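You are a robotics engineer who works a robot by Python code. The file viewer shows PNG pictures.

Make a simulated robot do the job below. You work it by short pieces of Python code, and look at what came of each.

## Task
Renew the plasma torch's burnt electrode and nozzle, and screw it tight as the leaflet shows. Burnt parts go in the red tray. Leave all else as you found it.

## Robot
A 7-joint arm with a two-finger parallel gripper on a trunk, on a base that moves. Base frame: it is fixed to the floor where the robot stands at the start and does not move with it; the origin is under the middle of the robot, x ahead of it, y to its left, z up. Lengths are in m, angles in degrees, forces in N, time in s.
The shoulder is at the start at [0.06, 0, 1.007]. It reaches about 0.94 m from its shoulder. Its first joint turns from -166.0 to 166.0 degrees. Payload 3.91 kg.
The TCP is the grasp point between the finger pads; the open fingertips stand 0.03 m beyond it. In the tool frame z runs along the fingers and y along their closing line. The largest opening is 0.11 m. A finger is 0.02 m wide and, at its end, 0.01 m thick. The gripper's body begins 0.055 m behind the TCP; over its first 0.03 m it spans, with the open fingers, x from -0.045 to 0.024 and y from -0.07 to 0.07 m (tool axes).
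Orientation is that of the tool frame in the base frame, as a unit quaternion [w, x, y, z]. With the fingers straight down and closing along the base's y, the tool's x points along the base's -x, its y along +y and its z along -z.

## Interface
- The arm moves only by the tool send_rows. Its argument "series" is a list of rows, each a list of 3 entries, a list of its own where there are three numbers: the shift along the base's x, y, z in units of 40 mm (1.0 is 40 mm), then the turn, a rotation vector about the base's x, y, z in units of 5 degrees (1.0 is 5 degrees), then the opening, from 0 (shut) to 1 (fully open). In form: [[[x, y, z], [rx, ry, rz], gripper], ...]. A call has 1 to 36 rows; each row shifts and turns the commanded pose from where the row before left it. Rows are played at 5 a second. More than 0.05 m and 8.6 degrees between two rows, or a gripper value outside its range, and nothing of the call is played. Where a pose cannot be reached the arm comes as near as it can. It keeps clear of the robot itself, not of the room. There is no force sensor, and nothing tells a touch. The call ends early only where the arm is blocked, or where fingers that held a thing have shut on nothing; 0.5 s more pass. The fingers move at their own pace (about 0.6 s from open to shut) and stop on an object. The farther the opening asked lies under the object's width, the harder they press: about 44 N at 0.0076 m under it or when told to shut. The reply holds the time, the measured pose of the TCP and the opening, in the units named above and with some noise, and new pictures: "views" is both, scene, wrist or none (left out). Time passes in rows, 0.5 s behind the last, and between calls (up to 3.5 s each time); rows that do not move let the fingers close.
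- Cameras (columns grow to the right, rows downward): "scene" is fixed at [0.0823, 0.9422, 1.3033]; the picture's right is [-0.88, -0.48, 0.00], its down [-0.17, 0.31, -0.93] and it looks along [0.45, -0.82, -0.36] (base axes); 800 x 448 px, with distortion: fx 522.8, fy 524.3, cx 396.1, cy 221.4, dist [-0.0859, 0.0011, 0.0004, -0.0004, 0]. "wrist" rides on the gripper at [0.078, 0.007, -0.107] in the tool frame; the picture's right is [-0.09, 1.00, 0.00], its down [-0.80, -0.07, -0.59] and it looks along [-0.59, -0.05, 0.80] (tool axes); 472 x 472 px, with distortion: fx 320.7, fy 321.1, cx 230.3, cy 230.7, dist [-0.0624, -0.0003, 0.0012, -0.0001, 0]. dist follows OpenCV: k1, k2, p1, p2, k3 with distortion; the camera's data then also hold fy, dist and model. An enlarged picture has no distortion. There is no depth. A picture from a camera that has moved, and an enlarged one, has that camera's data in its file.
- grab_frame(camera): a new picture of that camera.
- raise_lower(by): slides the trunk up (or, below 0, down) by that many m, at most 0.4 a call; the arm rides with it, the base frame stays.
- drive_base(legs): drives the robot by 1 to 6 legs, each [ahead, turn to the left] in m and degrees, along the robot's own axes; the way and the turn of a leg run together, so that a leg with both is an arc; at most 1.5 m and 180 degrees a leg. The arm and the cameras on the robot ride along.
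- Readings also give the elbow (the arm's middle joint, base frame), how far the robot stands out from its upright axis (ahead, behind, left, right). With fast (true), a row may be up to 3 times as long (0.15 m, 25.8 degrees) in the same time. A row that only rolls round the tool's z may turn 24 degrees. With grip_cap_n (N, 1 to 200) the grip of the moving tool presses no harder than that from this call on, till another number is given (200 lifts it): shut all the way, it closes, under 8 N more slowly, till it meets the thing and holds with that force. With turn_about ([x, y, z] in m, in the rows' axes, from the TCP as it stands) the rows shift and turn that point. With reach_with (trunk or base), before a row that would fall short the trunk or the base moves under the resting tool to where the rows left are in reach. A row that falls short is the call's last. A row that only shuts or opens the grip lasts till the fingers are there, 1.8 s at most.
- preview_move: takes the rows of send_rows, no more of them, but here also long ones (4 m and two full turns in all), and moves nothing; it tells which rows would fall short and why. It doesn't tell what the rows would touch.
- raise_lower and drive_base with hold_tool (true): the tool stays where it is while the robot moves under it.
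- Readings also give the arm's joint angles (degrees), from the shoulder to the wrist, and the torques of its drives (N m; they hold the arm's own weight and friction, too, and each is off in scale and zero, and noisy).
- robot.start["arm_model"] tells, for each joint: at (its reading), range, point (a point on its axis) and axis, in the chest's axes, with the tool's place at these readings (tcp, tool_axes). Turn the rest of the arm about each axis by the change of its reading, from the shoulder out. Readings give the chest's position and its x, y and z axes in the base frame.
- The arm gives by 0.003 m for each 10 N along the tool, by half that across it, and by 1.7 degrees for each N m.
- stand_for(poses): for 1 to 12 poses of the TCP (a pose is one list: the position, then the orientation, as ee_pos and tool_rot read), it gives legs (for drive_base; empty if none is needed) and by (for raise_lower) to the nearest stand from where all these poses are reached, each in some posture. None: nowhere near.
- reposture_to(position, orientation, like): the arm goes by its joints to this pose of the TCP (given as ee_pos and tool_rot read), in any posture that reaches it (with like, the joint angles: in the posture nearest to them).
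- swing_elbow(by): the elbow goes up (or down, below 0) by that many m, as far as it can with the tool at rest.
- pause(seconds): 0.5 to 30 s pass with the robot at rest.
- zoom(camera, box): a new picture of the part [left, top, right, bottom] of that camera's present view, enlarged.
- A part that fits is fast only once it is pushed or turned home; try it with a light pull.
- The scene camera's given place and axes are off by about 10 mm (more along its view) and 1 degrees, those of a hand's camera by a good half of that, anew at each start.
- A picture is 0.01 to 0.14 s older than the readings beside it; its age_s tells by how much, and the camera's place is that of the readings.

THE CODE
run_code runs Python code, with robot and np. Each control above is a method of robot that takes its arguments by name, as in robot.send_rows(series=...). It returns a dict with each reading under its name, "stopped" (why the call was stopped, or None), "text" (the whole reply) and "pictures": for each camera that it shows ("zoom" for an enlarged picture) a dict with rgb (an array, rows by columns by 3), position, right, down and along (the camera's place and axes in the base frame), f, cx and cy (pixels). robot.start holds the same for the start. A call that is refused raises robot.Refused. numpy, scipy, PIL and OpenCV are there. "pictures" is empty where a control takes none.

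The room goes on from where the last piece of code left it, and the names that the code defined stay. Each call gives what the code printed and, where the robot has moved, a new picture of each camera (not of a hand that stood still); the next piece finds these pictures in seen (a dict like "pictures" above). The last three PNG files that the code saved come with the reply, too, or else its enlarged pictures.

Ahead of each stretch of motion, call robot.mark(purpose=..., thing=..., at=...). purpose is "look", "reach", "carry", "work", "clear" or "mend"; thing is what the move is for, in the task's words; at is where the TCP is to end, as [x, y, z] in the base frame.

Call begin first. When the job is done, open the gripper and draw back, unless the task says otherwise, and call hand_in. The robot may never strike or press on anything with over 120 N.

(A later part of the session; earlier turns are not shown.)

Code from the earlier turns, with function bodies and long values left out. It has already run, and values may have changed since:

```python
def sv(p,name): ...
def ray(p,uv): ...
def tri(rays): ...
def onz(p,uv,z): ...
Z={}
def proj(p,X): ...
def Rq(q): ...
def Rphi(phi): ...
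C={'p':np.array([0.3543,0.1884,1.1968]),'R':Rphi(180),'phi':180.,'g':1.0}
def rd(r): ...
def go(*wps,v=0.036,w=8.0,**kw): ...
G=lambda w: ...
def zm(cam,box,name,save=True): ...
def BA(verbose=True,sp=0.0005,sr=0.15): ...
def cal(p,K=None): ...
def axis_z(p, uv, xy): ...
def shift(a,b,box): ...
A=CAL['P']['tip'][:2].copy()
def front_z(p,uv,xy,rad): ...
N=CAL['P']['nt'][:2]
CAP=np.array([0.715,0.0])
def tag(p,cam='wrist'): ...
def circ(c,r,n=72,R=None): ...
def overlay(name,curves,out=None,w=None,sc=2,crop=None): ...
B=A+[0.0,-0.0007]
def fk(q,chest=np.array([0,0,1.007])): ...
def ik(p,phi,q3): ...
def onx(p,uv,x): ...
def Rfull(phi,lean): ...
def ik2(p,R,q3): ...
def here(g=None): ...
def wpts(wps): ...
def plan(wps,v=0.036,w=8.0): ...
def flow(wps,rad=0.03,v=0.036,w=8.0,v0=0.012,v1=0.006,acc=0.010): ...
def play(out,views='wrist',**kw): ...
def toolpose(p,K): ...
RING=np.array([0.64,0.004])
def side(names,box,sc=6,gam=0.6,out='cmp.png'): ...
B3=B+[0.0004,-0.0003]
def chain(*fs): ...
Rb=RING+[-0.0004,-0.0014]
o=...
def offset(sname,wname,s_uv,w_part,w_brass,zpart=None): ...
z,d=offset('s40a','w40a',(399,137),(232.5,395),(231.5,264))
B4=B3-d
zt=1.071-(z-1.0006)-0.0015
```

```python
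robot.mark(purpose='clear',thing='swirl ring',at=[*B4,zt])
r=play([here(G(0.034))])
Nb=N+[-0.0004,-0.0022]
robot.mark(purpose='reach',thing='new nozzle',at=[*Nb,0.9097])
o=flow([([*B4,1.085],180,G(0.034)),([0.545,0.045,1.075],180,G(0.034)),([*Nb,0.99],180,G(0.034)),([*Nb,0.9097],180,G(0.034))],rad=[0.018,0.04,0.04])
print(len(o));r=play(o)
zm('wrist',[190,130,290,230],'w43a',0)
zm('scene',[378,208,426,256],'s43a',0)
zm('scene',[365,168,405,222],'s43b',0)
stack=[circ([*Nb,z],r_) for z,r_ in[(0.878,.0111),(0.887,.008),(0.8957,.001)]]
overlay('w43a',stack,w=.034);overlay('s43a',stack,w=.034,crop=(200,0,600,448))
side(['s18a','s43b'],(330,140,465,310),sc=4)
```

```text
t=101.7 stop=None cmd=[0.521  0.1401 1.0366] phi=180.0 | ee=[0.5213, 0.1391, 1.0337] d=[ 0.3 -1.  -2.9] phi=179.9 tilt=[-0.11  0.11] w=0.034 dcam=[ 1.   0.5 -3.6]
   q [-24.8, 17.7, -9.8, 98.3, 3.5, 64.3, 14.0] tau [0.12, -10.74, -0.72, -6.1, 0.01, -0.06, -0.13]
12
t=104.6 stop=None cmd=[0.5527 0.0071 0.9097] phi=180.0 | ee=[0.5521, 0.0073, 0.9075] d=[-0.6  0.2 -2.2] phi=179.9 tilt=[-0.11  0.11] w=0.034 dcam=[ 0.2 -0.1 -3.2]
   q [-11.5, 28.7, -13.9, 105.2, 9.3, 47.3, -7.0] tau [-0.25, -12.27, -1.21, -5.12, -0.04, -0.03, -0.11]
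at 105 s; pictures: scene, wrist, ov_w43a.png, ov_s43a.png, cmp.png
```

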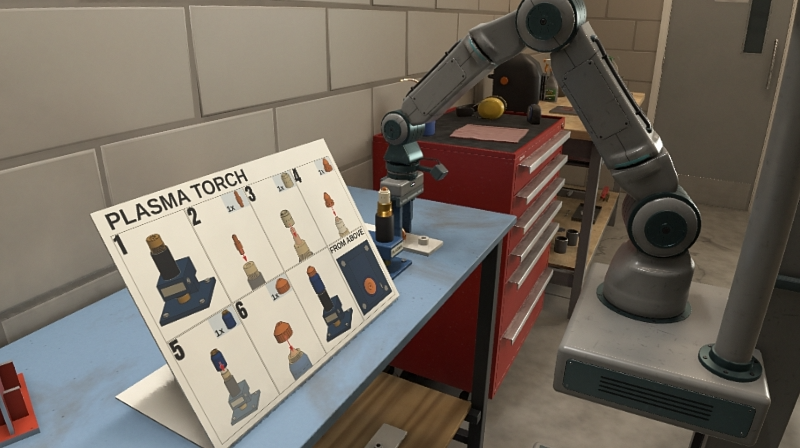

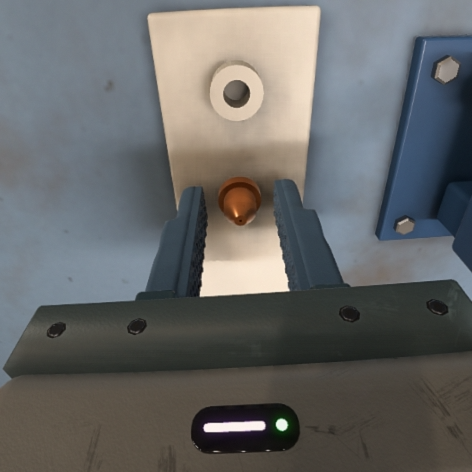

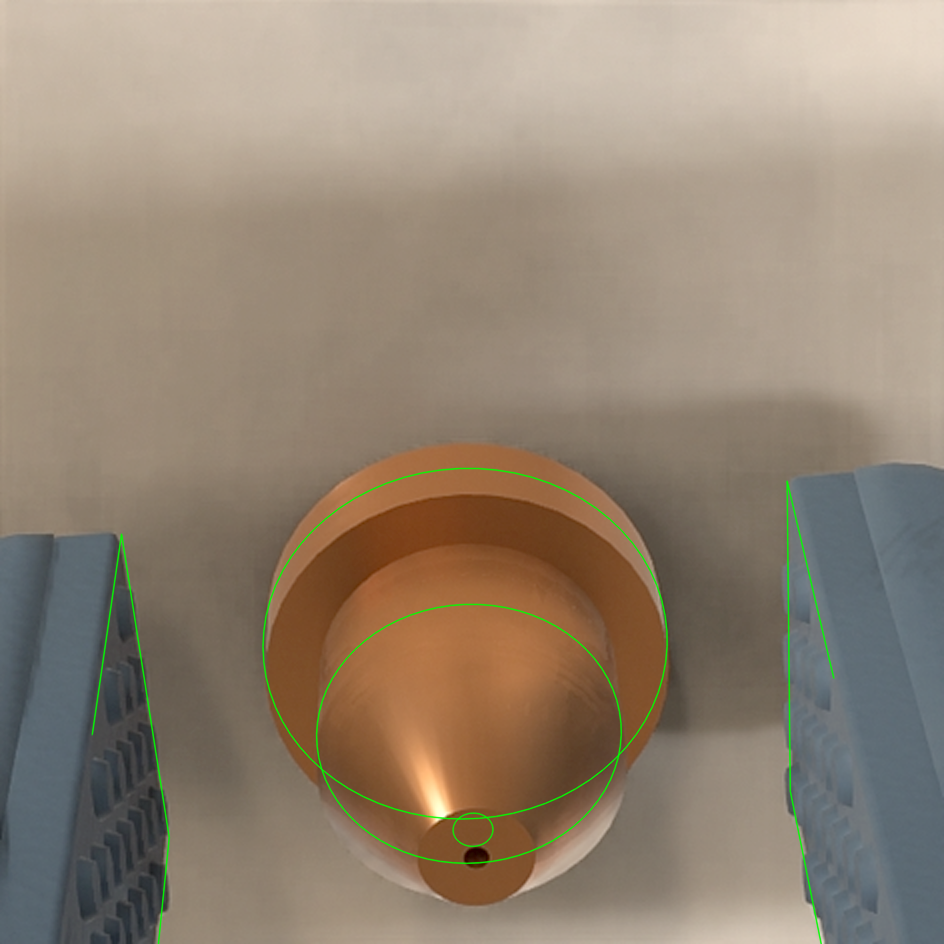

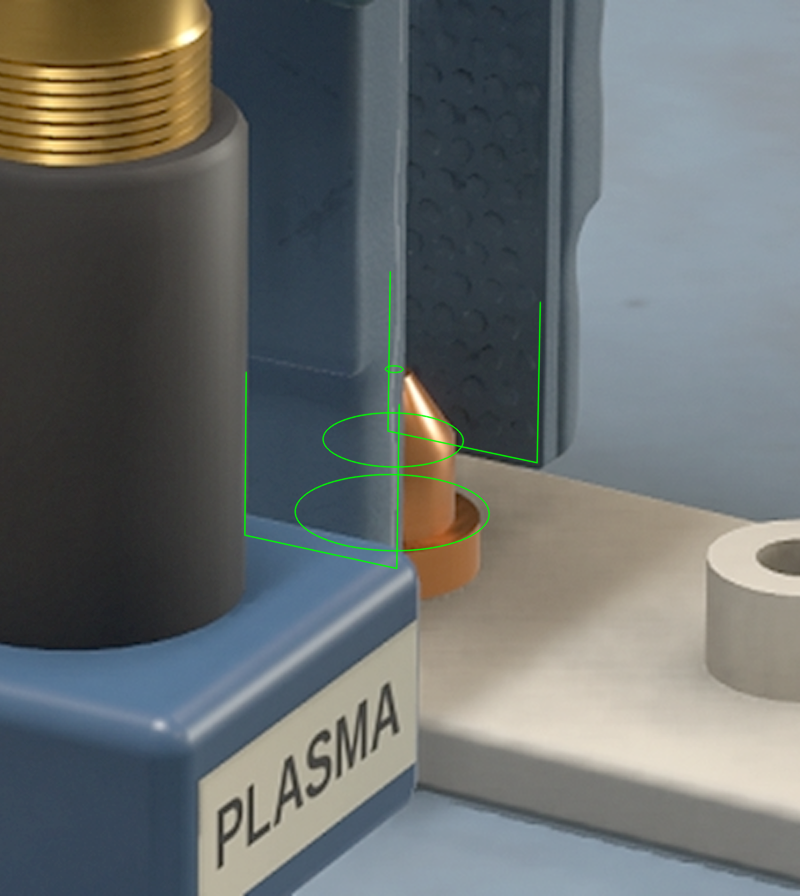

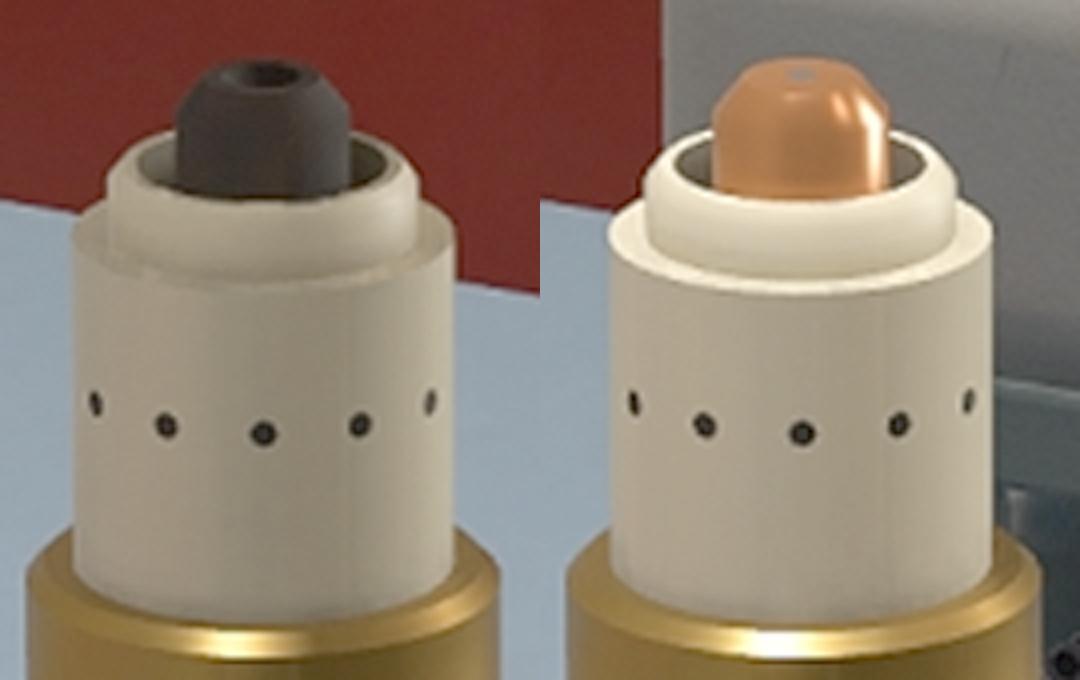

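```python
Nb=Nb+[0.0011,0]
r=go(([*Nb,0.9099],180,G(0.025)),(None,None,0))
zm('wrist',[190,130,290,230],'w44a')
assert 0.014<r['gripper_width']<0.018
robot.mark(purpose='carry',thing='new nozzle, onto the swirl ring',at=[*B4,1.056])
o=flow([([*Nb,1.0],180,0),([0.54,0.06,1.095],180,0),([*B4,1.095],180,0),([*B4,1.070],180,0)],rad=[0.04,0.04,0.012],v0=0.006,v1=0.004)
print(len(o));r=play(o)
zm('wrist',[190,110,290,210],'w45a')
zm('scene',[365,168,405,222],'s45a')
```

```text
t=106.1 stop=None cmd=[0.5538 0.0071 0.9099] phi=180.0 | ee=[0.554, 0.0071, 0.9083] d=[ 0.2  0.  -1.6] phi=179.9 tilt=[-0.11  0.11] w=0.0155 dcam=[ 2.5  0.6 -2.3]
   q [-11.6, 28.9, -13.9, 104.8, 9.3, 47.5, -6.9] tau [0.23, -12.05, -1.33, -5.6, -0.03, 0.08, -0.15]
12
t=109.2 stop=None cmd=[0.521  0.1401 1.07  ] phi=180.0 | ee=[0.5197, 0.1401, 1.0691] d=[-1.3 -0.  -0.9] phi=179.8 tilt=[-0.23  0.  ] w=0.0154 dcam=[-0.4  1.3 -1.9]
   q [-25.1, 16.1, -10.0, 94.7, 3.1, 69.6, 14.5] tau [-0.08, -10.07, -0.62, -6.54, 0.01, 0.0, -0.12]
at 109 s; pictures: scene, wrist, w44a.png, w45a.png, s45a.png
```

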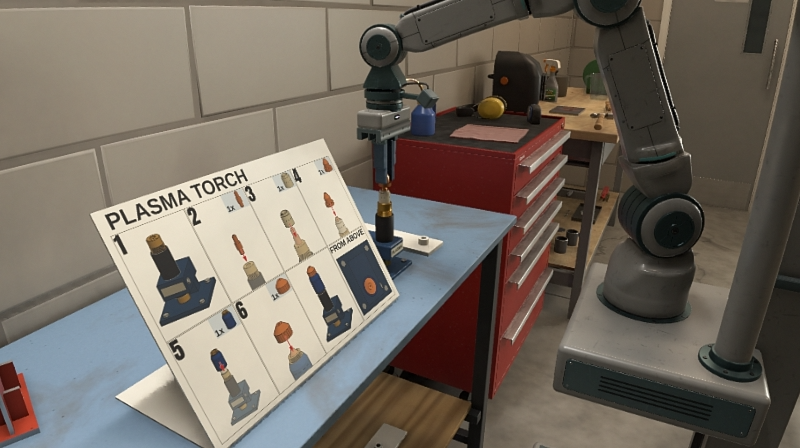

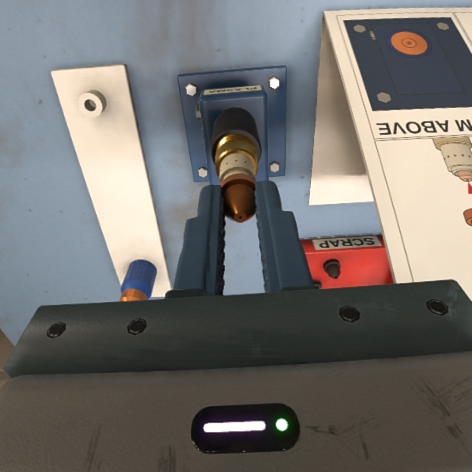

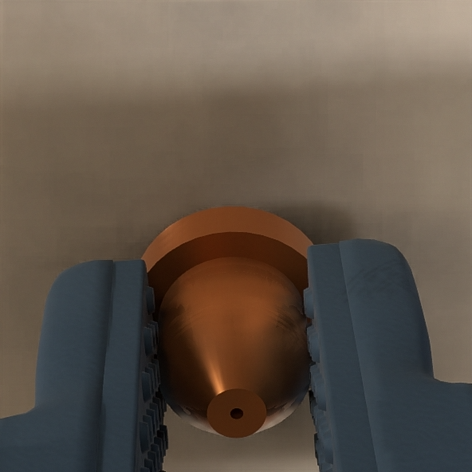

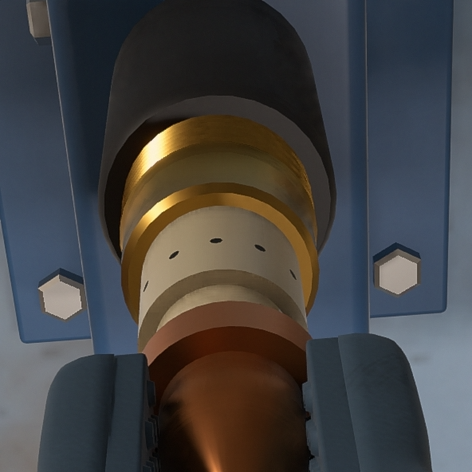

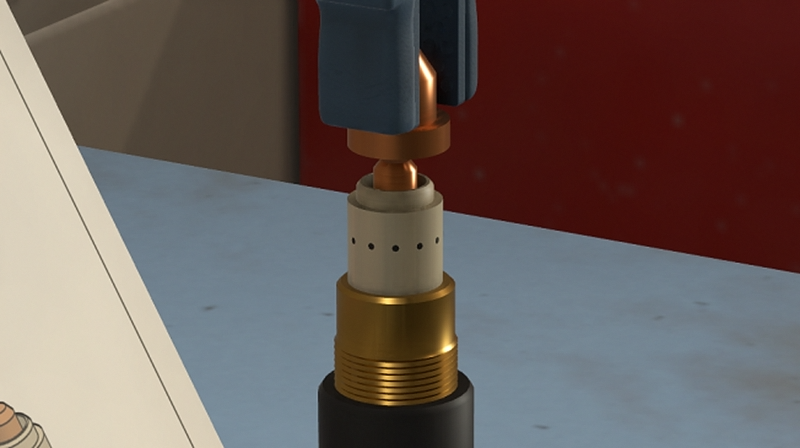

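```python
z,d=offset('s45a','w45a',(399,147),(232.5,393),(220.5,272))
assert np.abs(d).max()<0.002
B5=B4-d*0.9;zt=1.070-(z-1.019)-0.0015
robot.mark(purpose='work',thing='seat the new nozzle',at=[*B5,zt])
r=go(([*B5,1.066],180,0),([*B5,zt],180,0),v=[0.004,0.0025])
zm('wrist',[190,130,290,230],'w46a')
zm('scene',[365,168,405,222],'s46a',0)
side(['s12b','s46a'],(330,80,465,310),sc=4)
```

```text
z 1.0313 side 0.6199999999999999 dx,dy -1.1568170484729414 0.8291645888670596
t=110.6 stop=None cmd=[0.522  0.1394 1.0562] phi=180.0 | ee=[0.5209, 0.1403, 1.0562] d=[-1.1  0.9  0. ] phi=179.9 tilt=[-0.11  0.11] w=0.0154 dcam=[ 1.1  0.2 -0.8]
   q [-24.9, 16.8, -10.0, 95.9, 3.3, 67.6, 14.2] tau [0.65, -9.0, -0.7, -5.14, -0.03, -0.16, -0.16]
at 111 s; pictures: scene, wrist, w46a.png, cmp.png
```

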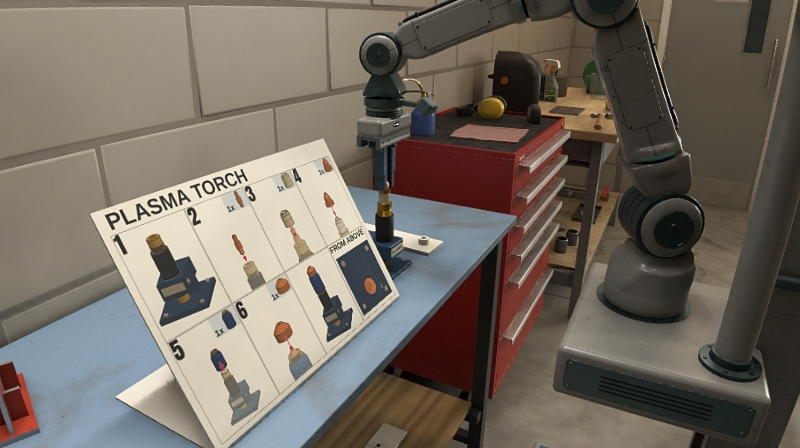

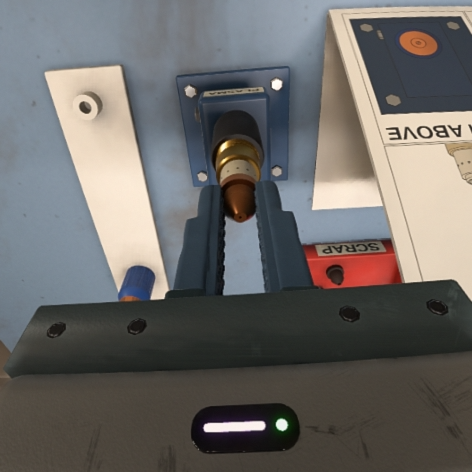

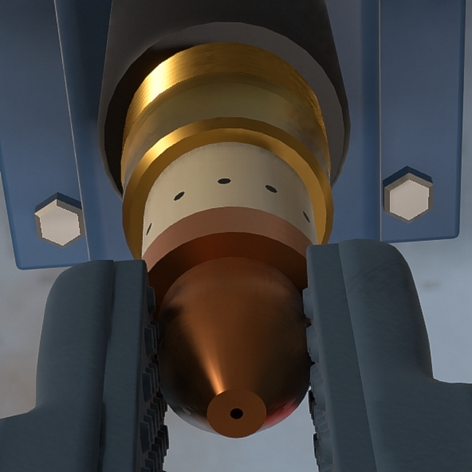

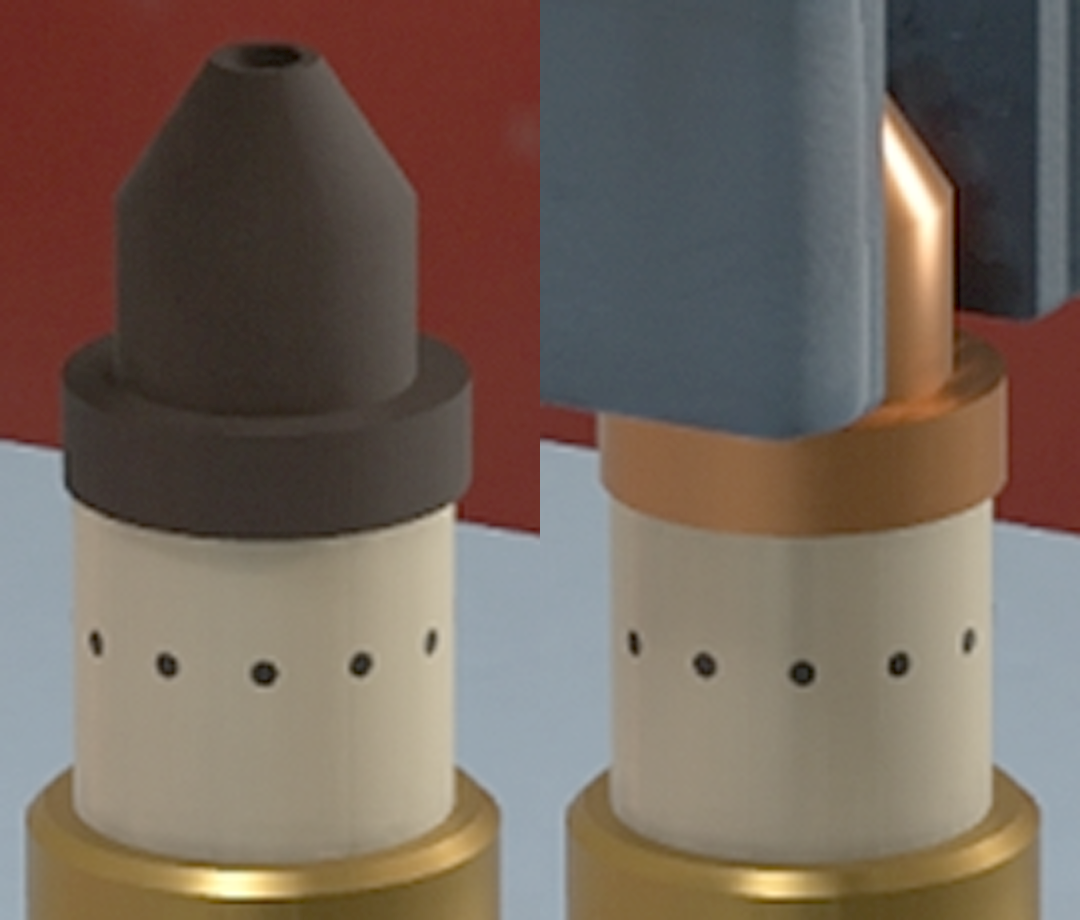

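```python
robot.mark(purpose='clear',thing='new nozzle',at=[*B5,zt])
r=play([here(G(0.034))])
Cb=CAP+[0,0.0003]
robot.mark(purpose='reach',thing='blue retaining cap with shield',at=[*Cb,0.9085])
o=flow([([*B5,1.105],180,G(0.04)),([0.58,0.10,1.105],200,G(0.056)),([*Cb,1.01],270,G(0.056)),([*Cb,0.9085],270,G(0.056))],rad=[0.02,0.03,0.025])
print(len(o));r=play(o,grip_cap_n=200)
zm('wrist',[160,130,340,310],'w48a');print(shift('w13a','w48a',(130,80,300,400)),shift('w4a','w48a',(130,100,300,400)))
zm('scene',[365,168,405,222],'s48a',0)
side(['s12b','s48a'],(330,80,465,310),sc=4)
```

```text
t=111.2 stop=None cmd=[0.522  0.1394 1.0562] phi=180.0 | ee=[0.5213, 0.1393, 1.0548] d=[-0.7 -0.1 -1.4] phi=179.9 tilt=[-0.11  0.11] w=0.0336 dcam=[ 1.1  0.8 -2.7]
   q [-24.8, 16.9, -10.0, 96.2, 3.3, 67.3, 14.2] tau [0.0, -10.53, -0.77, -6.55, -0.02, -0.04, -0.09]
18
t=115.2 stop=None cmd=[7.150e-01 3.000e-04 9.085e-01] phi=270.0 | ee=[0.7165, 0.0005, 0.9069] d=[ 1.5  0.2 -1.6] phi=270.0 tilt=[-0.32  0.  ] w=0.0559 dcam=[ 1.8 -0.4 -2.1]
   q [1.5, 51.3, 3.0, 61.8, -2.6, 67.1, -88.6] tau [0.16, -17.71, 0.03, -6.17, -0.03, -0.11, -0.14]
(np.float32(7.56), np.float32(-0.17), 0.982) (np.float32(28.72), np.float32(-4.12), 0.472)
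at 115 s; pictures: scene, wrist, w48a.png, cmp.png
```

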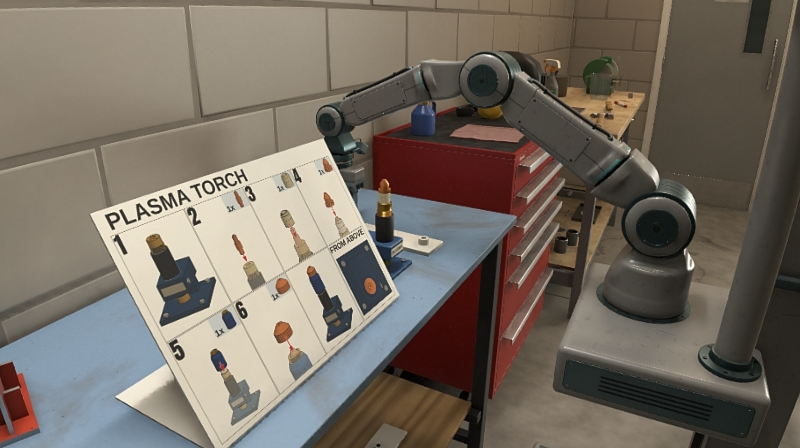

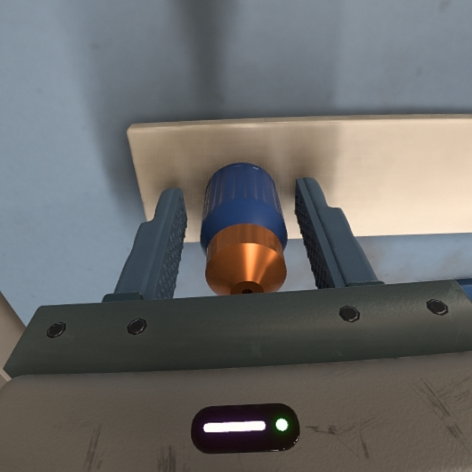

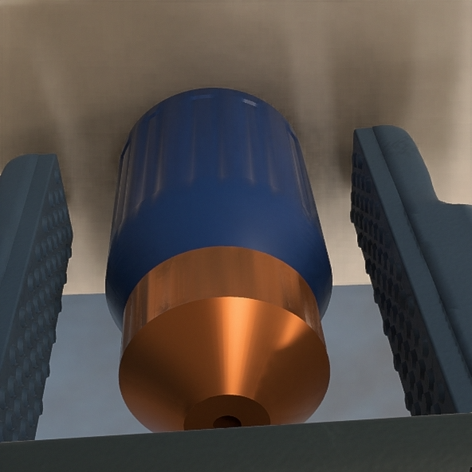

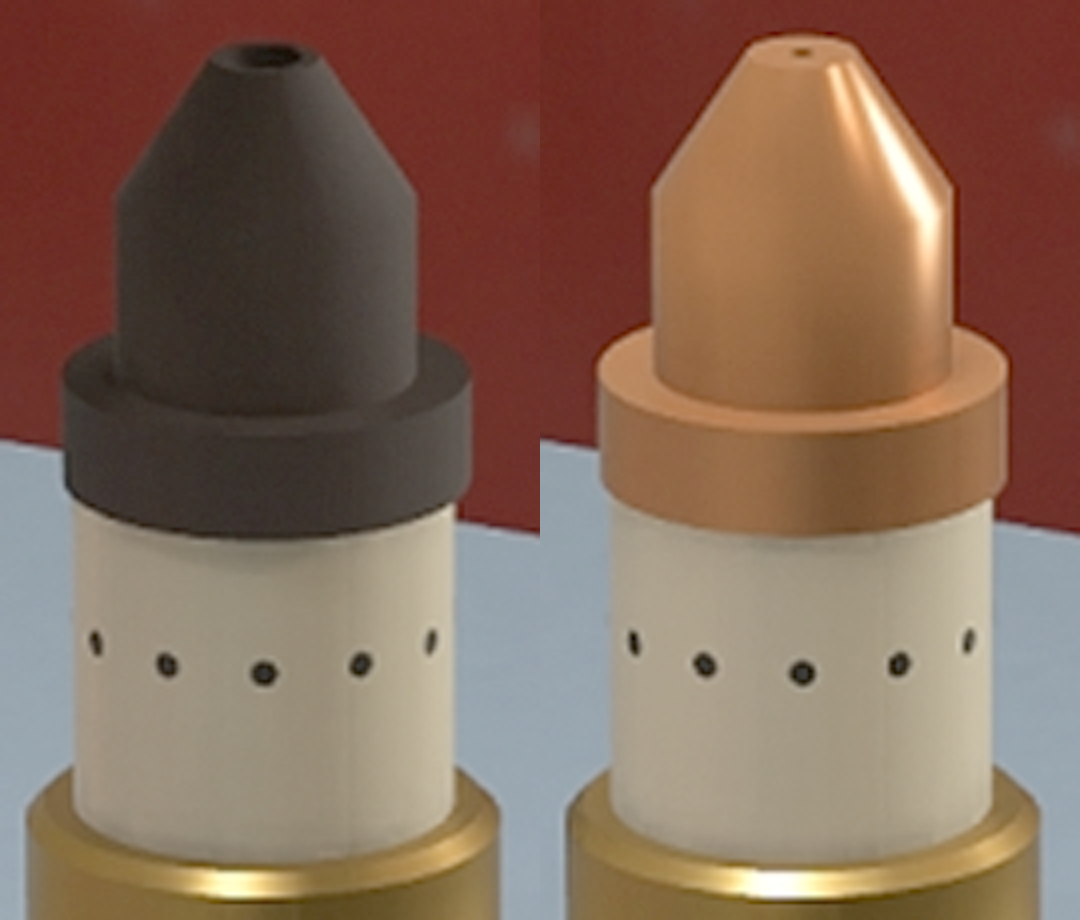

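```python
q=cal(Z['w48a']);e=onz(q,(224,297),0.9085+0.0221);print('cap centre y',e[1]+0.0154-Cb[1])
dy=float(np.clip(e[1]+0.0154-Cb[1],-0.001,0.001))
Cb=Cb+[-0.001,dy]
r=go(([*Cb,0.9085],270,G(0.046)),(None,None,0))
zm('wrist',[160,130,340,310],'w49a',0);print(shift('w13a','w49a',(130,80,300,400)))
assert 0.036<r['gripper_width']<0.039
B6=np.array([0.5212,0.1404])
robot.mark(purpose='carry',thing='blue retaining cap with shield, onto the torch',at=[*B6,1.025])
o=flow([([*Cb,0.97],270,0),([0.60,0.07,1.105],325,0),([*B6,1.105],360,0),([*B6,1.072],360,0)],rad=[0.03,0.03,0.012],v0=0.006,v1=0.004)
print(len(o));r=play(o)
zm('wrist',[180,90,300,210],'w50a')
zm('scene',[365,168,405,222],'s50a')
```

```text
cap centre y 0.0022640894161224372
t=116.0 stop=None cmd=[0.714  0.0013 0.9085] phi=270.0 | ee=[0.7146, 0.0008, 0.9076] d=[ 0.6 -0.5 -0.9] phi=270.0 tilt=[-0.24  0.08] w=0.0375 dcam=[ 2.2 -0.2 -2.6]
   q [1.5, 51.1, 3.0, 62.3, -2.6, 66.9, -88.5] tau [0.22, -16.78, 0.16, -6.42, 0.08, 0.16, -0.15]
(np.float32(0.48), np.float32(-1.54), 0.994)
17
t=119.8 stop=None cmd=[0.5212 0.1404 1.072 ] phi=360.0 | ee=[0.5204, 0.142, 1.0694] d=[-0.8  1.6 -2.6] phi=359.9 tilt=[ 0.11 -0.11] w=0.0375 dcam=[-0.5  0.4 -2.7]
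   q [1.9, 17.0, 23.6, 94.7, -7.3, 69.6, -156.5] tau [0.36, -10.59, 0.69, -6.6, 0.09, -0.13, -0.14]
at 120 s; pictures: scene, wrist, w50a.png, s50a.png
```

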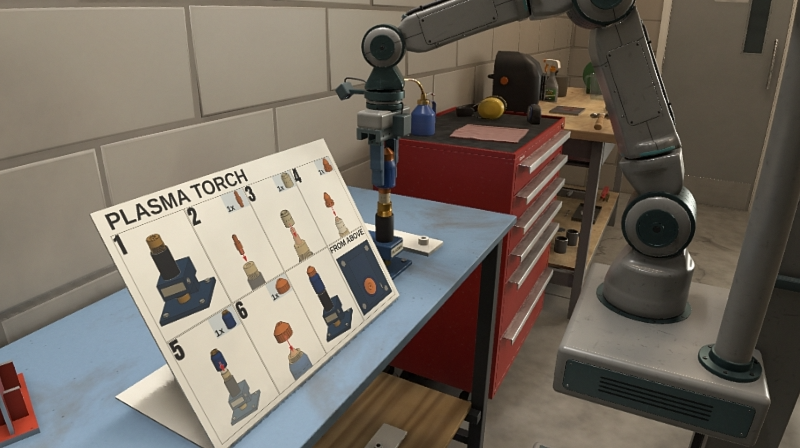

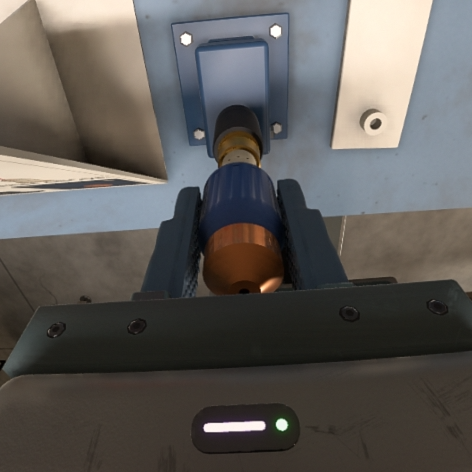

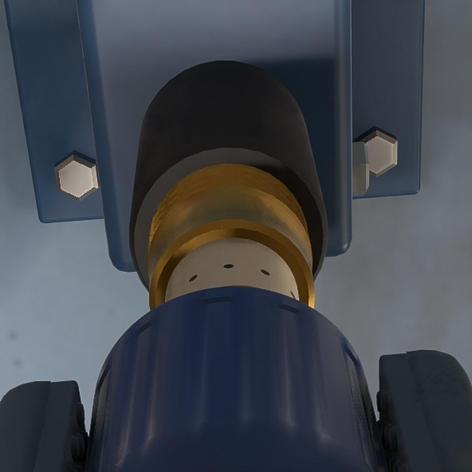

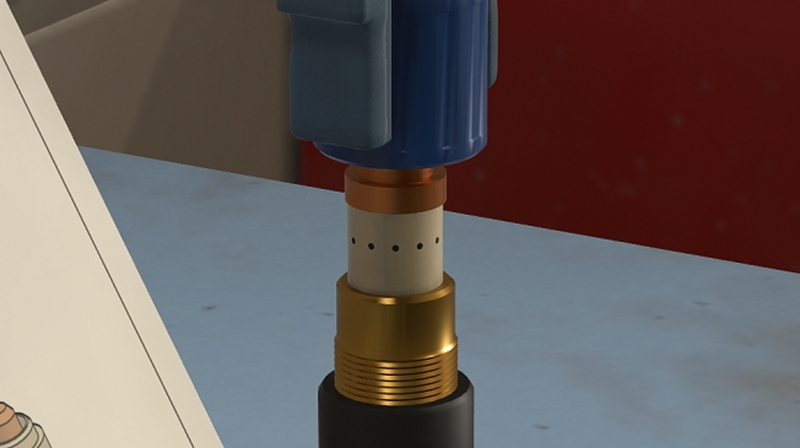

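```python
uv=proj(cal(Z['w50a']),C['p']+[0,0,-0.0375]);print(uv)
z,d=offset('s50a','w50a',(401,142),uv,(232.5,295))
assert np.abs(d).max()<0.002
B7=B6-d*0.9;zt=1.072-(z-0.9874)-0.002
robot.mark(purpose='work',thing='set the blue retaining cap on its thread',at=[*B7,zt])
r=go(([*B7,1.067],360,0),([*B7,1.043],360,0),([*B7,zt],360,0),v=[0.005,0.008,0.004])
zm('wrist',[160,130,340,310],'w51a')
zm('scene',[365,168,405,222],'s51a')
print(shift('s10a','s51a',(395,45,470,200)),shift('w49a','w51a',(130,80,300,400)))
```

```text
[231.34023632 406.2298153 ]
z 1.0324 side 1.0499999999999998 dx,dy -1.757269469822949 1.0341606946754067
t=122.1 stop=None cmd=[0.5228 0.1395 1.025 ] phi=360.0 | ee=[0.5228, 0.1408, 1.0228] d=[ 0.   1.3 -2.2] phi=359.9 tilt=[ 0.23 -0.11] w=0.0374 dcam=[ 1.   1.9 -2.6]
   q [1.7, 19.4, 23.3, 99.3, -8.7, 62.9, -155.6] tau [0.69, -10.9, 0.58, -6.89, -0.3, -0.02, -0.02]
(np.float32(-0.25), np.float32(-1.75), 0.988) (np.float32(-7.32), np.float32(-5.1), 0.671)
at 122 s; pictures: scene, wrist, w51a.png, s51a.png
```

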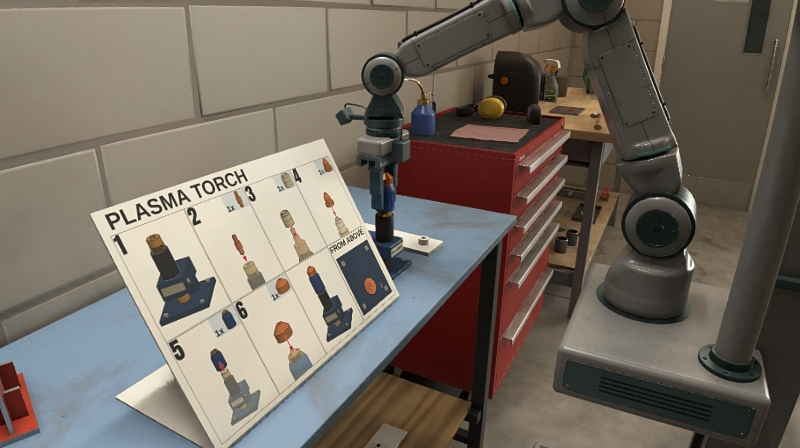

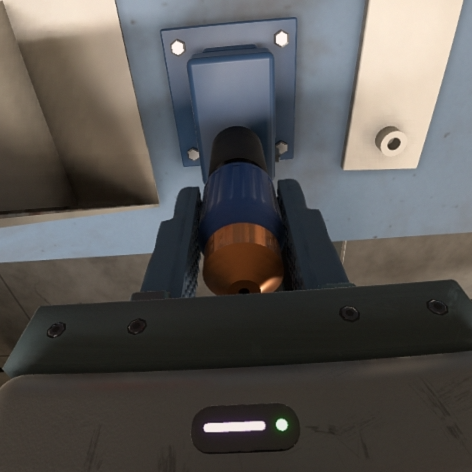

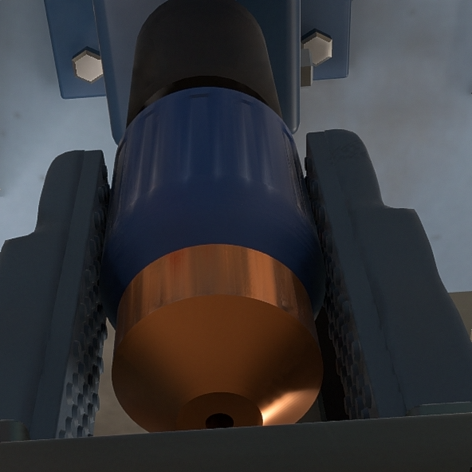

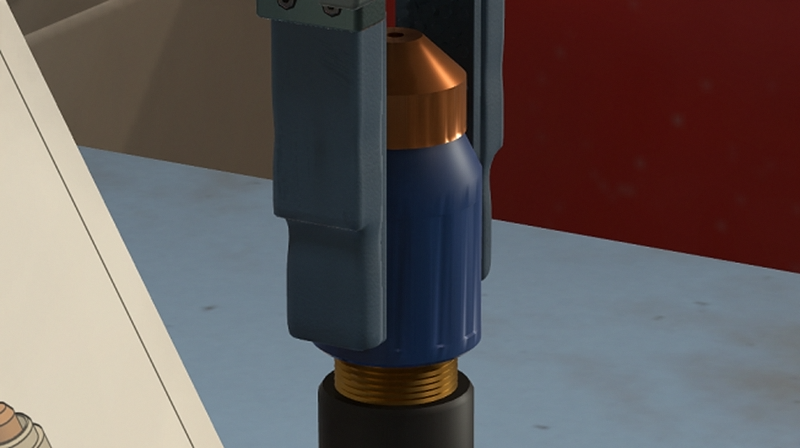

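```python
A2=np.array([0.5205,0.1403])
robot.mark(purpose='work',thing='screw the blue retaining cap on',at=[*A2,1.0218])
r=go(([0.5222,0.1398,1.023],360,0),([*A2,1.0218],90,0),w=15.1)
zm('scene',[365,168,405,222],'s52a')
print(shift('s3a','s52a',(335,45,440,190)))
```

```text
t=126.3 stop=None cmd=[0.5205 0.1403 1.0218] phi=90.0 | ee=[0.5207, 0.1412, 1.0226] d=[0.2 0.9 0.8] phi=89.7 tilt=[0.08 0.24] w=0.0375 dcam=[ 1.5  1.1 -0. ]
   q [-35.3, 19.3, -23.0, 99.6, 8.6, 62.6, 99.7] tau [0.98, -8.69, -2.39, -4.0, -0.46, 0.42, -0.05]
(np.float32(0.23), np.float32(-21.79), 0.985)
at 126 s; pictures: scene, wrist, s52a.png
```

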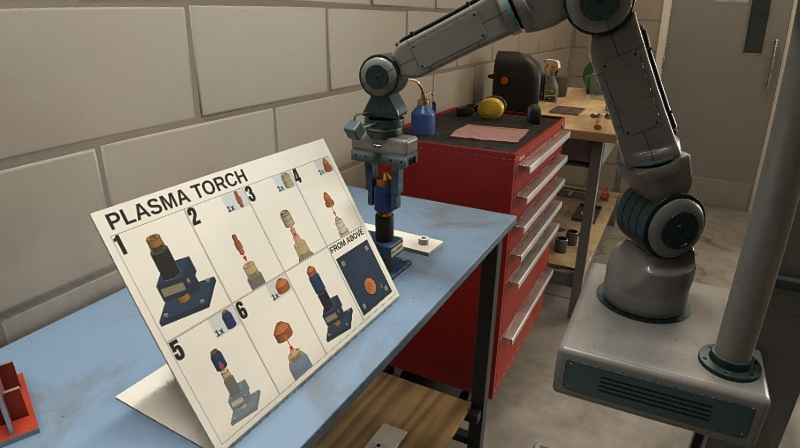

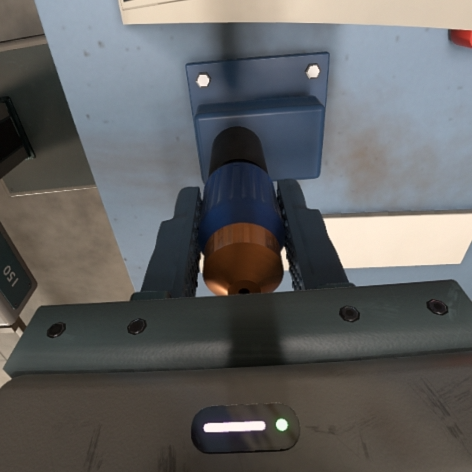

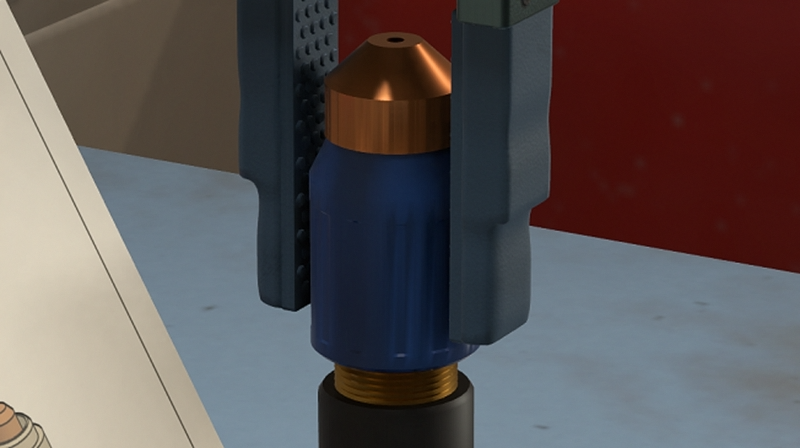

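```python
A3=np.array([0.5218,0.1401]);h=0.004875
for i in range(4):
    zg=1.0175+h
    robot.mark(purpose='work',thing='screw the blue retaining cap on',at=[*A2,zg-0.0018])
    r=go((None,None,G(0.052)),(None,None,None),([*A3,zg+0.001],360,None),(None,None,None),(None,None,0),([*A2,zg-0.0018],90,0),w=22.6)
    zm('scene',[365,168,405,222],'s53a');s=shift('s3a','s53a',(335,45,440,190));print(s)
    h-=0.001125
    if abs(-s[1]/4.96*1.125-h*1000)>0.3: print('unexpected');break
```

```text
t=133.3 stop=None cmd=[0.5205 0.1403 1.0206] phi=90.0 | ee=[0.5223, 0.1404, 1.0209] d=[1.8 0.1 0.3] phi=89.7 tilt=[ 0.16 -0.  ] w=0.0375 dcam=[ 1.  -1.5 -0.9]
   q [-35.3, 19.3, -22.9, 100.0, 8.4, 62.1, 100.0] tau [-0.36, -8.94, -1.16, -2.92, -0.06, 0.75, -0.12]
(np.float32(0.75), np.float32(-16.63), 0.944)
t=140.1 stop=None cmd=[0.5205 0.1403 1.0194] phi=90.0 | ee=[0.5208, 0.1398, 1.0202] d=[ 0.3 -0.5  0.8] phi=89.7 tilt=[ 0.32 -0.  ] w=0.0375 dcam=[ 0.9 -0.9 -1.8]
   q [-35.4, 19.5, -23.0, 99.8, 8.3, 62.2, 99.9] tau [-0.13, -8.67, -1.56, -3.94, -0.01, 0.46, -0.08]
(np.float32(0.45), np.float32(-11.79), 0.971)
t=147.1 stop=None cmd=[0.5205 0.1403 1.0183] phi=90.0 | ee=[0.5206, 0.1398, 1.0169] d=[ 0.1 -0.5 -1.4] phi=89.6 tilt=[ 0.16 -0.  ] w=0.0375 dcam=[ 1.3  0.3 -2.4]
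   q [-35.4, 19.6, -23.1, 100.1, 8.6, 61.8, 99.9] tau [-0.04, -9.34, -1.8, -4.8, -0.07, 0.53, -0.11]
(np.float32(0.25), np.float32(-6.79), 0.971)
t=153.8 stop=None cmd=[0.5205 0.1403 1.0172] phi=90.0 | ee=[0.5213, 0.1398, 1.0168] d=[ 0.8 -0.5 -0.4] phi=89.9 tilt=[ 0.32 -0.  ] w=0.0375 dcam=[ 1.7 -0.7 -2.1]
   q [-35.6, 19.7, -23.3, 100.3, 8.5, 61.6, 99.5] tau [0.19, -9.41, -1.81, -4.8, -0.26, 0.61, -0.18]
(np.float32(0.95), np.float32(-1.4), 0.972)
at 154 s; pictures: scene, wrist, s53a.png
```

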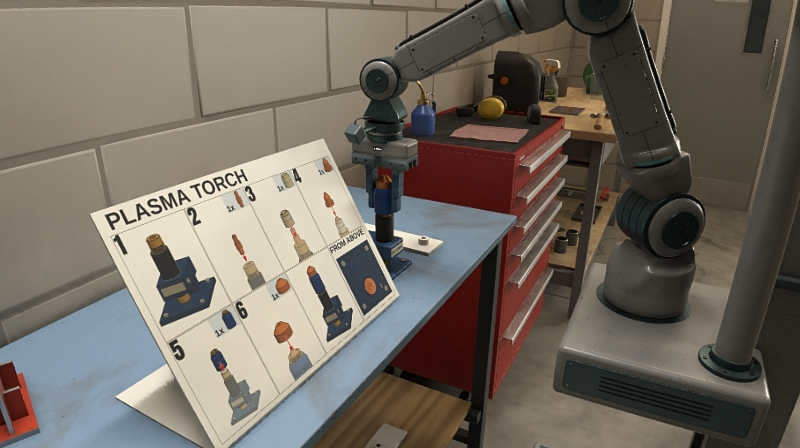

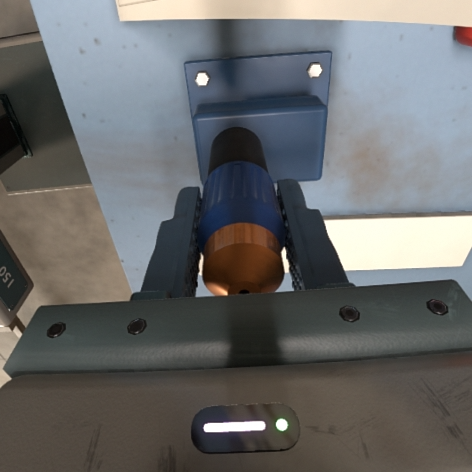

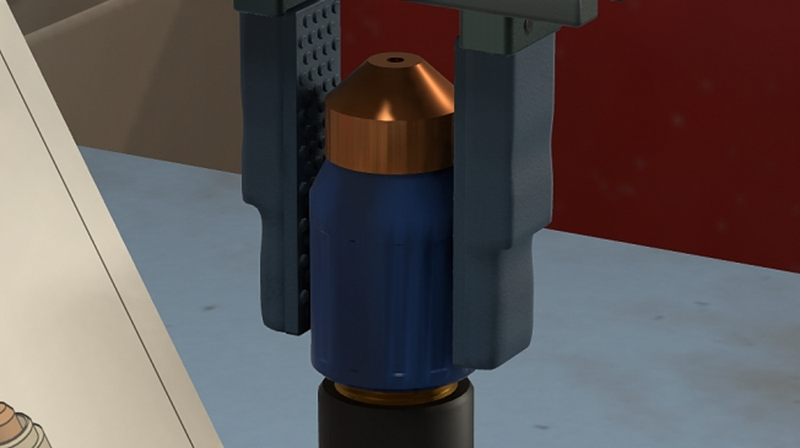

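```python
A4=np.array([0.5212,0.1400])
robot.mark(purpose='work',thing='screw the blue retaining cap tight',at=[*A4,1.0165])
o=chain(lambda:plan([(None,None,G(0.052)),(None,None,None),([*A4,1.018],300,None),(None,None,None),(None,None,0)],w=22.6),lambda:plan([([*A4,1.0168],210,0)],w=11.3))
r=play(o)
zm('scene',[365,168,405,222],'s54a');zm('wrist',[160,130,340,310],'w54a')
```

```text
t=159.3 stop=None cmd=[0.5212 0.14   1.0168] phi=210.0 | ee=[0.5204, 0.1398, 1.0151] d=[-0.8 -0.2 -1.7] phi=210.4 tilt=[0.16 0.28] w=0.0373 dcam=[ 1.3  0.5 -2.2]
   q [-16.8, 18.5, 0.0, 100.3, 0.1, 61.1, -13.6] tau [0.39, -9.72, -1.19, -5.52, -0.05, -0.18, 0.13]
at 159 s; pictures: scene, wrist, s54a.png, w54a.png
```

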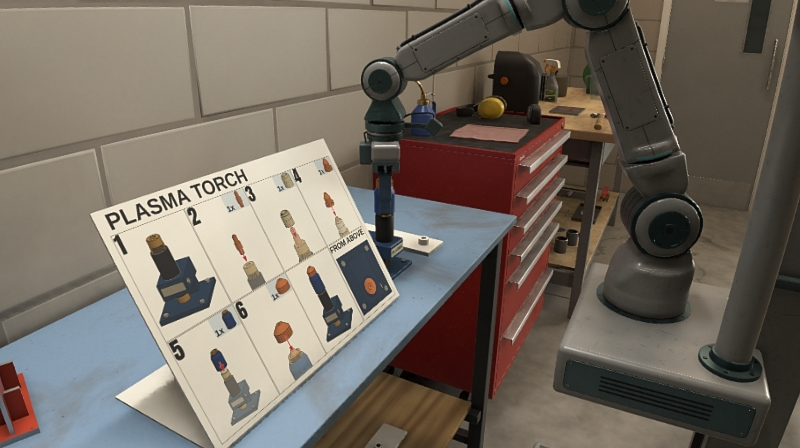

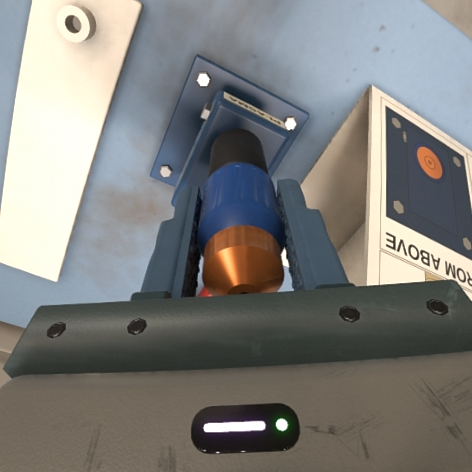

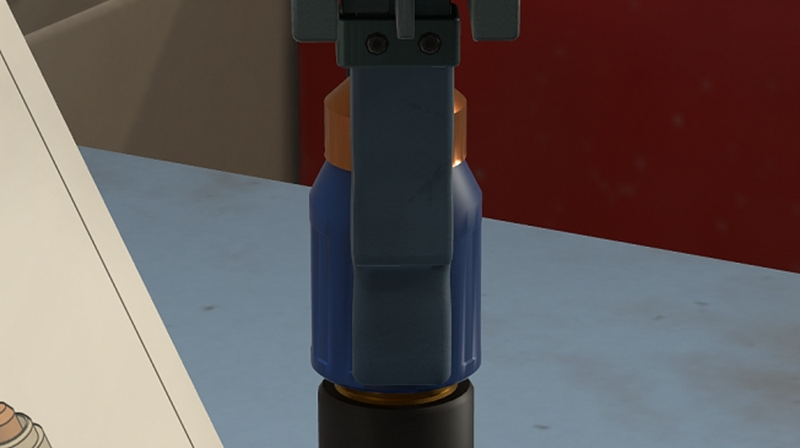

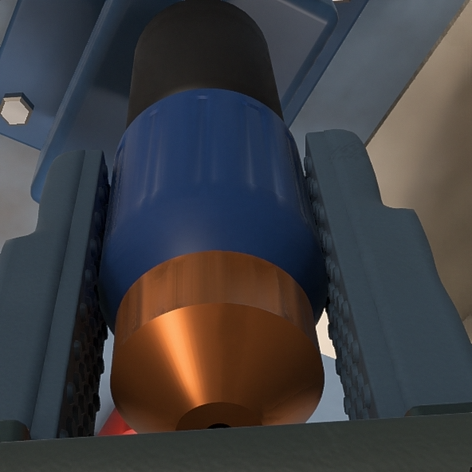

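```python
r=go(([*A4,1.0168],198,0),w=4)
zm('scene',[365,168,405,222],'s55a',0);zm('wrist',[160,130,340,310],'w55a',0)
side(['w54a','w55a'],(90,70,340,320),sc=3)
side(['s2b','s54a','s55a'],(300,200,495,410),sc=2,out='cmp2.png')
```

```text
t=160.1 stop=None cmd=[0.5212 0.14   1.0168] phi=198.0 | ee=[0.5201, 0.1399, 1.0149] d=[-1.1 -0.1 -1.9] phi=198.9 tilt=[0.23 0.04] w=0.0371 dcam=[ 0.4  1.9 -2.3]
   q [-20.4, 18.4, -4.3, 100.4, 1.6, 61.0, -3.4] tau [1.24, -9.34, -1.5, -5.98, 0.06, -0.05, 0.2]
at 160 s; pictures: scene, wrist, cmp.png, cmp2.png
```

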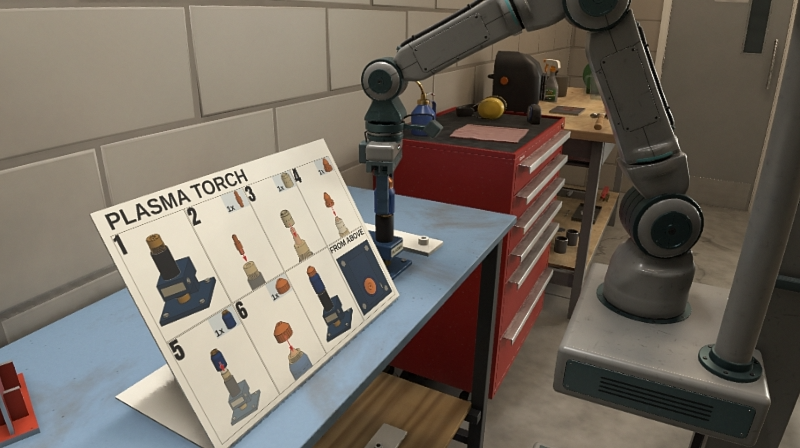

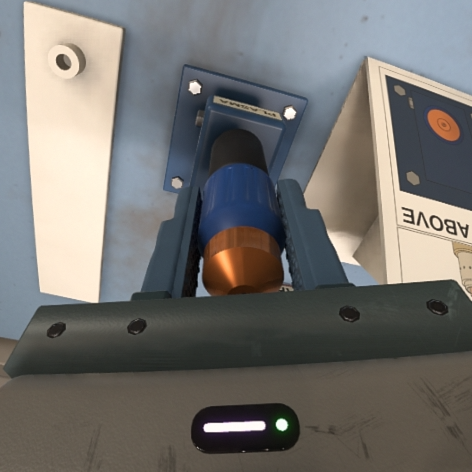

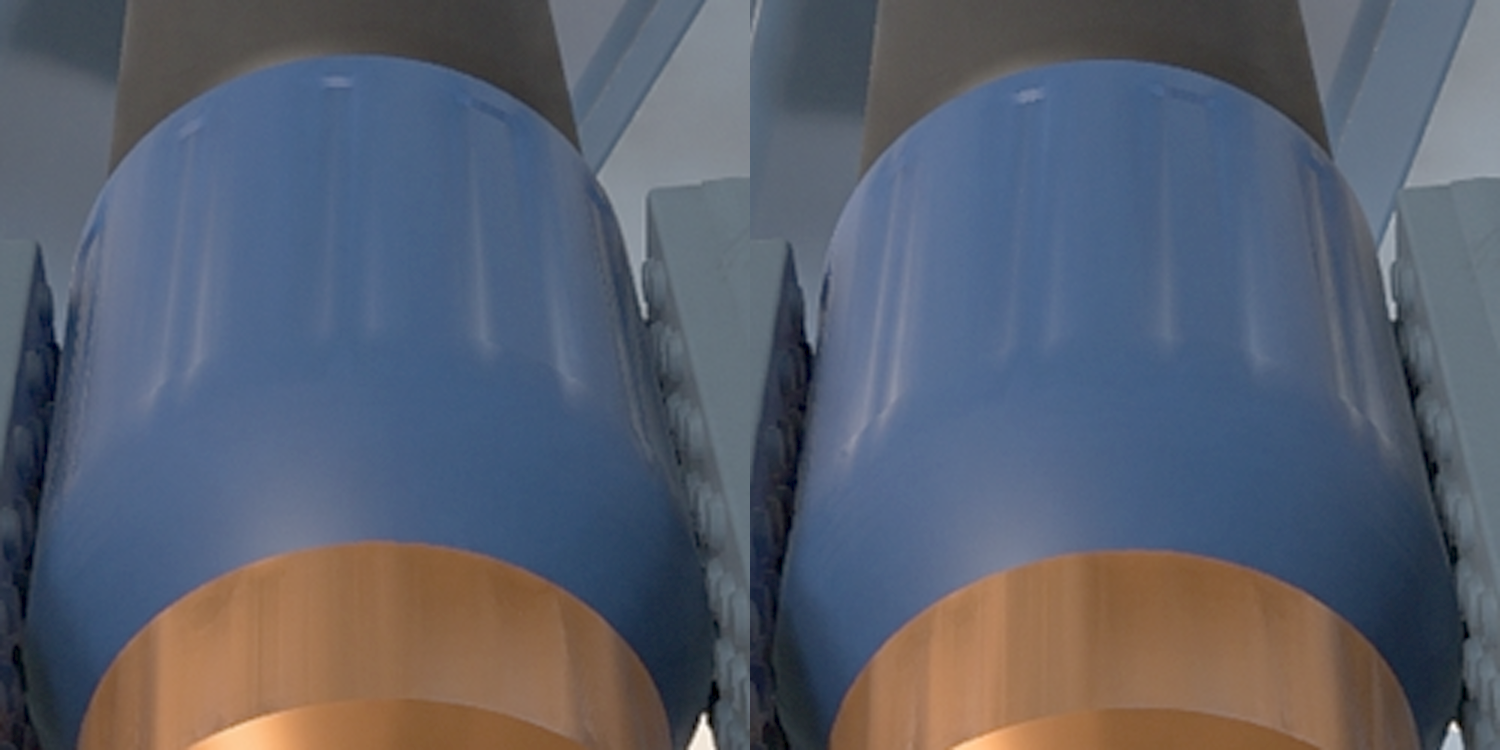

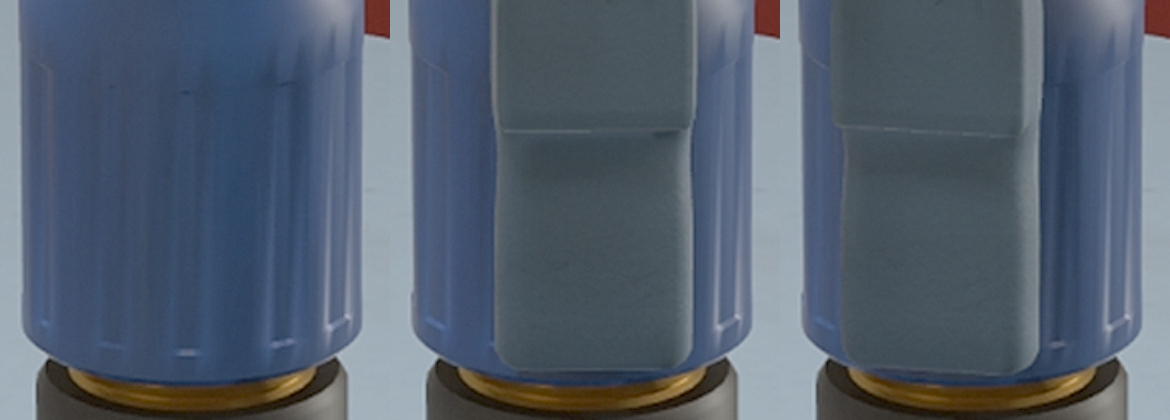

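```python
robot.mark(purpose='reach',thing='copper shield',at=[*A4,1.0612])
r=go((None,None,G(0.05)),(None,None,None),([0.5208,0.140,1.0612],196,G(0.046)),(None,None,None),(None,None,0),v=0.016)
zm('scene',[365,168,405,222],'s56a',0);zm('wrist',[190,150,290,250],'w56a',0)
assert 0.029<r['gripper_width']<0.033
robot.mark(purpose='work',thing='snug the copper shield and check with a light pull',at=[0.5208,0.140,1.063])
r=go((None,180,0),([0.5208,0.140,1.0632],180,0),w=4)
zm('scene',[365,168,405,222],'s57a',0);zm('wrist',[190,150,290,250],'w57a',0)
side(['w56a','w57a'],(40,40,440,440),sc=2)
side(['s56a','s57a'],(280,30,520,420),sc=2,out='cmp2.png')
print(shift('s56a','s57a',(300,230,495,385)))
```

```text
t=162.3 stop=None cmd=[0.5208 0.14   1.0612] phi=196.0 | ee=[0.5192, 0.1398, 1.0596] d=[-1.6 -0.2 -1.6] phi=196.0 tilt=[0.21 0.15] w=0.0291 dcam=[-0.4 -0.4 -3.1]
   q [-20.7, 16.1, -4.7, 96.1, 1.4, 67.6, -0.3] tau [0.64, -10.45, -1.21, -6.21, -0.35, -0.14, -0.12]
t=163.5 stop=None cmd=[0.5208 0.14   1.0632] phi=180.0 | ee=[0.5196, 0.1402, 1.0596] d=[-1.2  0.2 -3.6] phi=180.8 tilt=[0.11 0.12] w=0.03 dcam=[-0.  -0.4 -4.8]
   q [-22.4, 16.2, -6.7, 96.0, 2.0, 67.8, 14.3] tau [0.99, -11.57, -1.89, -8.03, -0.13, -0.07, 0.27]
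(np.float32(-0.04), np.float32(-0.0), 0.998)
at 164 s; pictures: scene, wrist, cmp.png, cmp2.png
```

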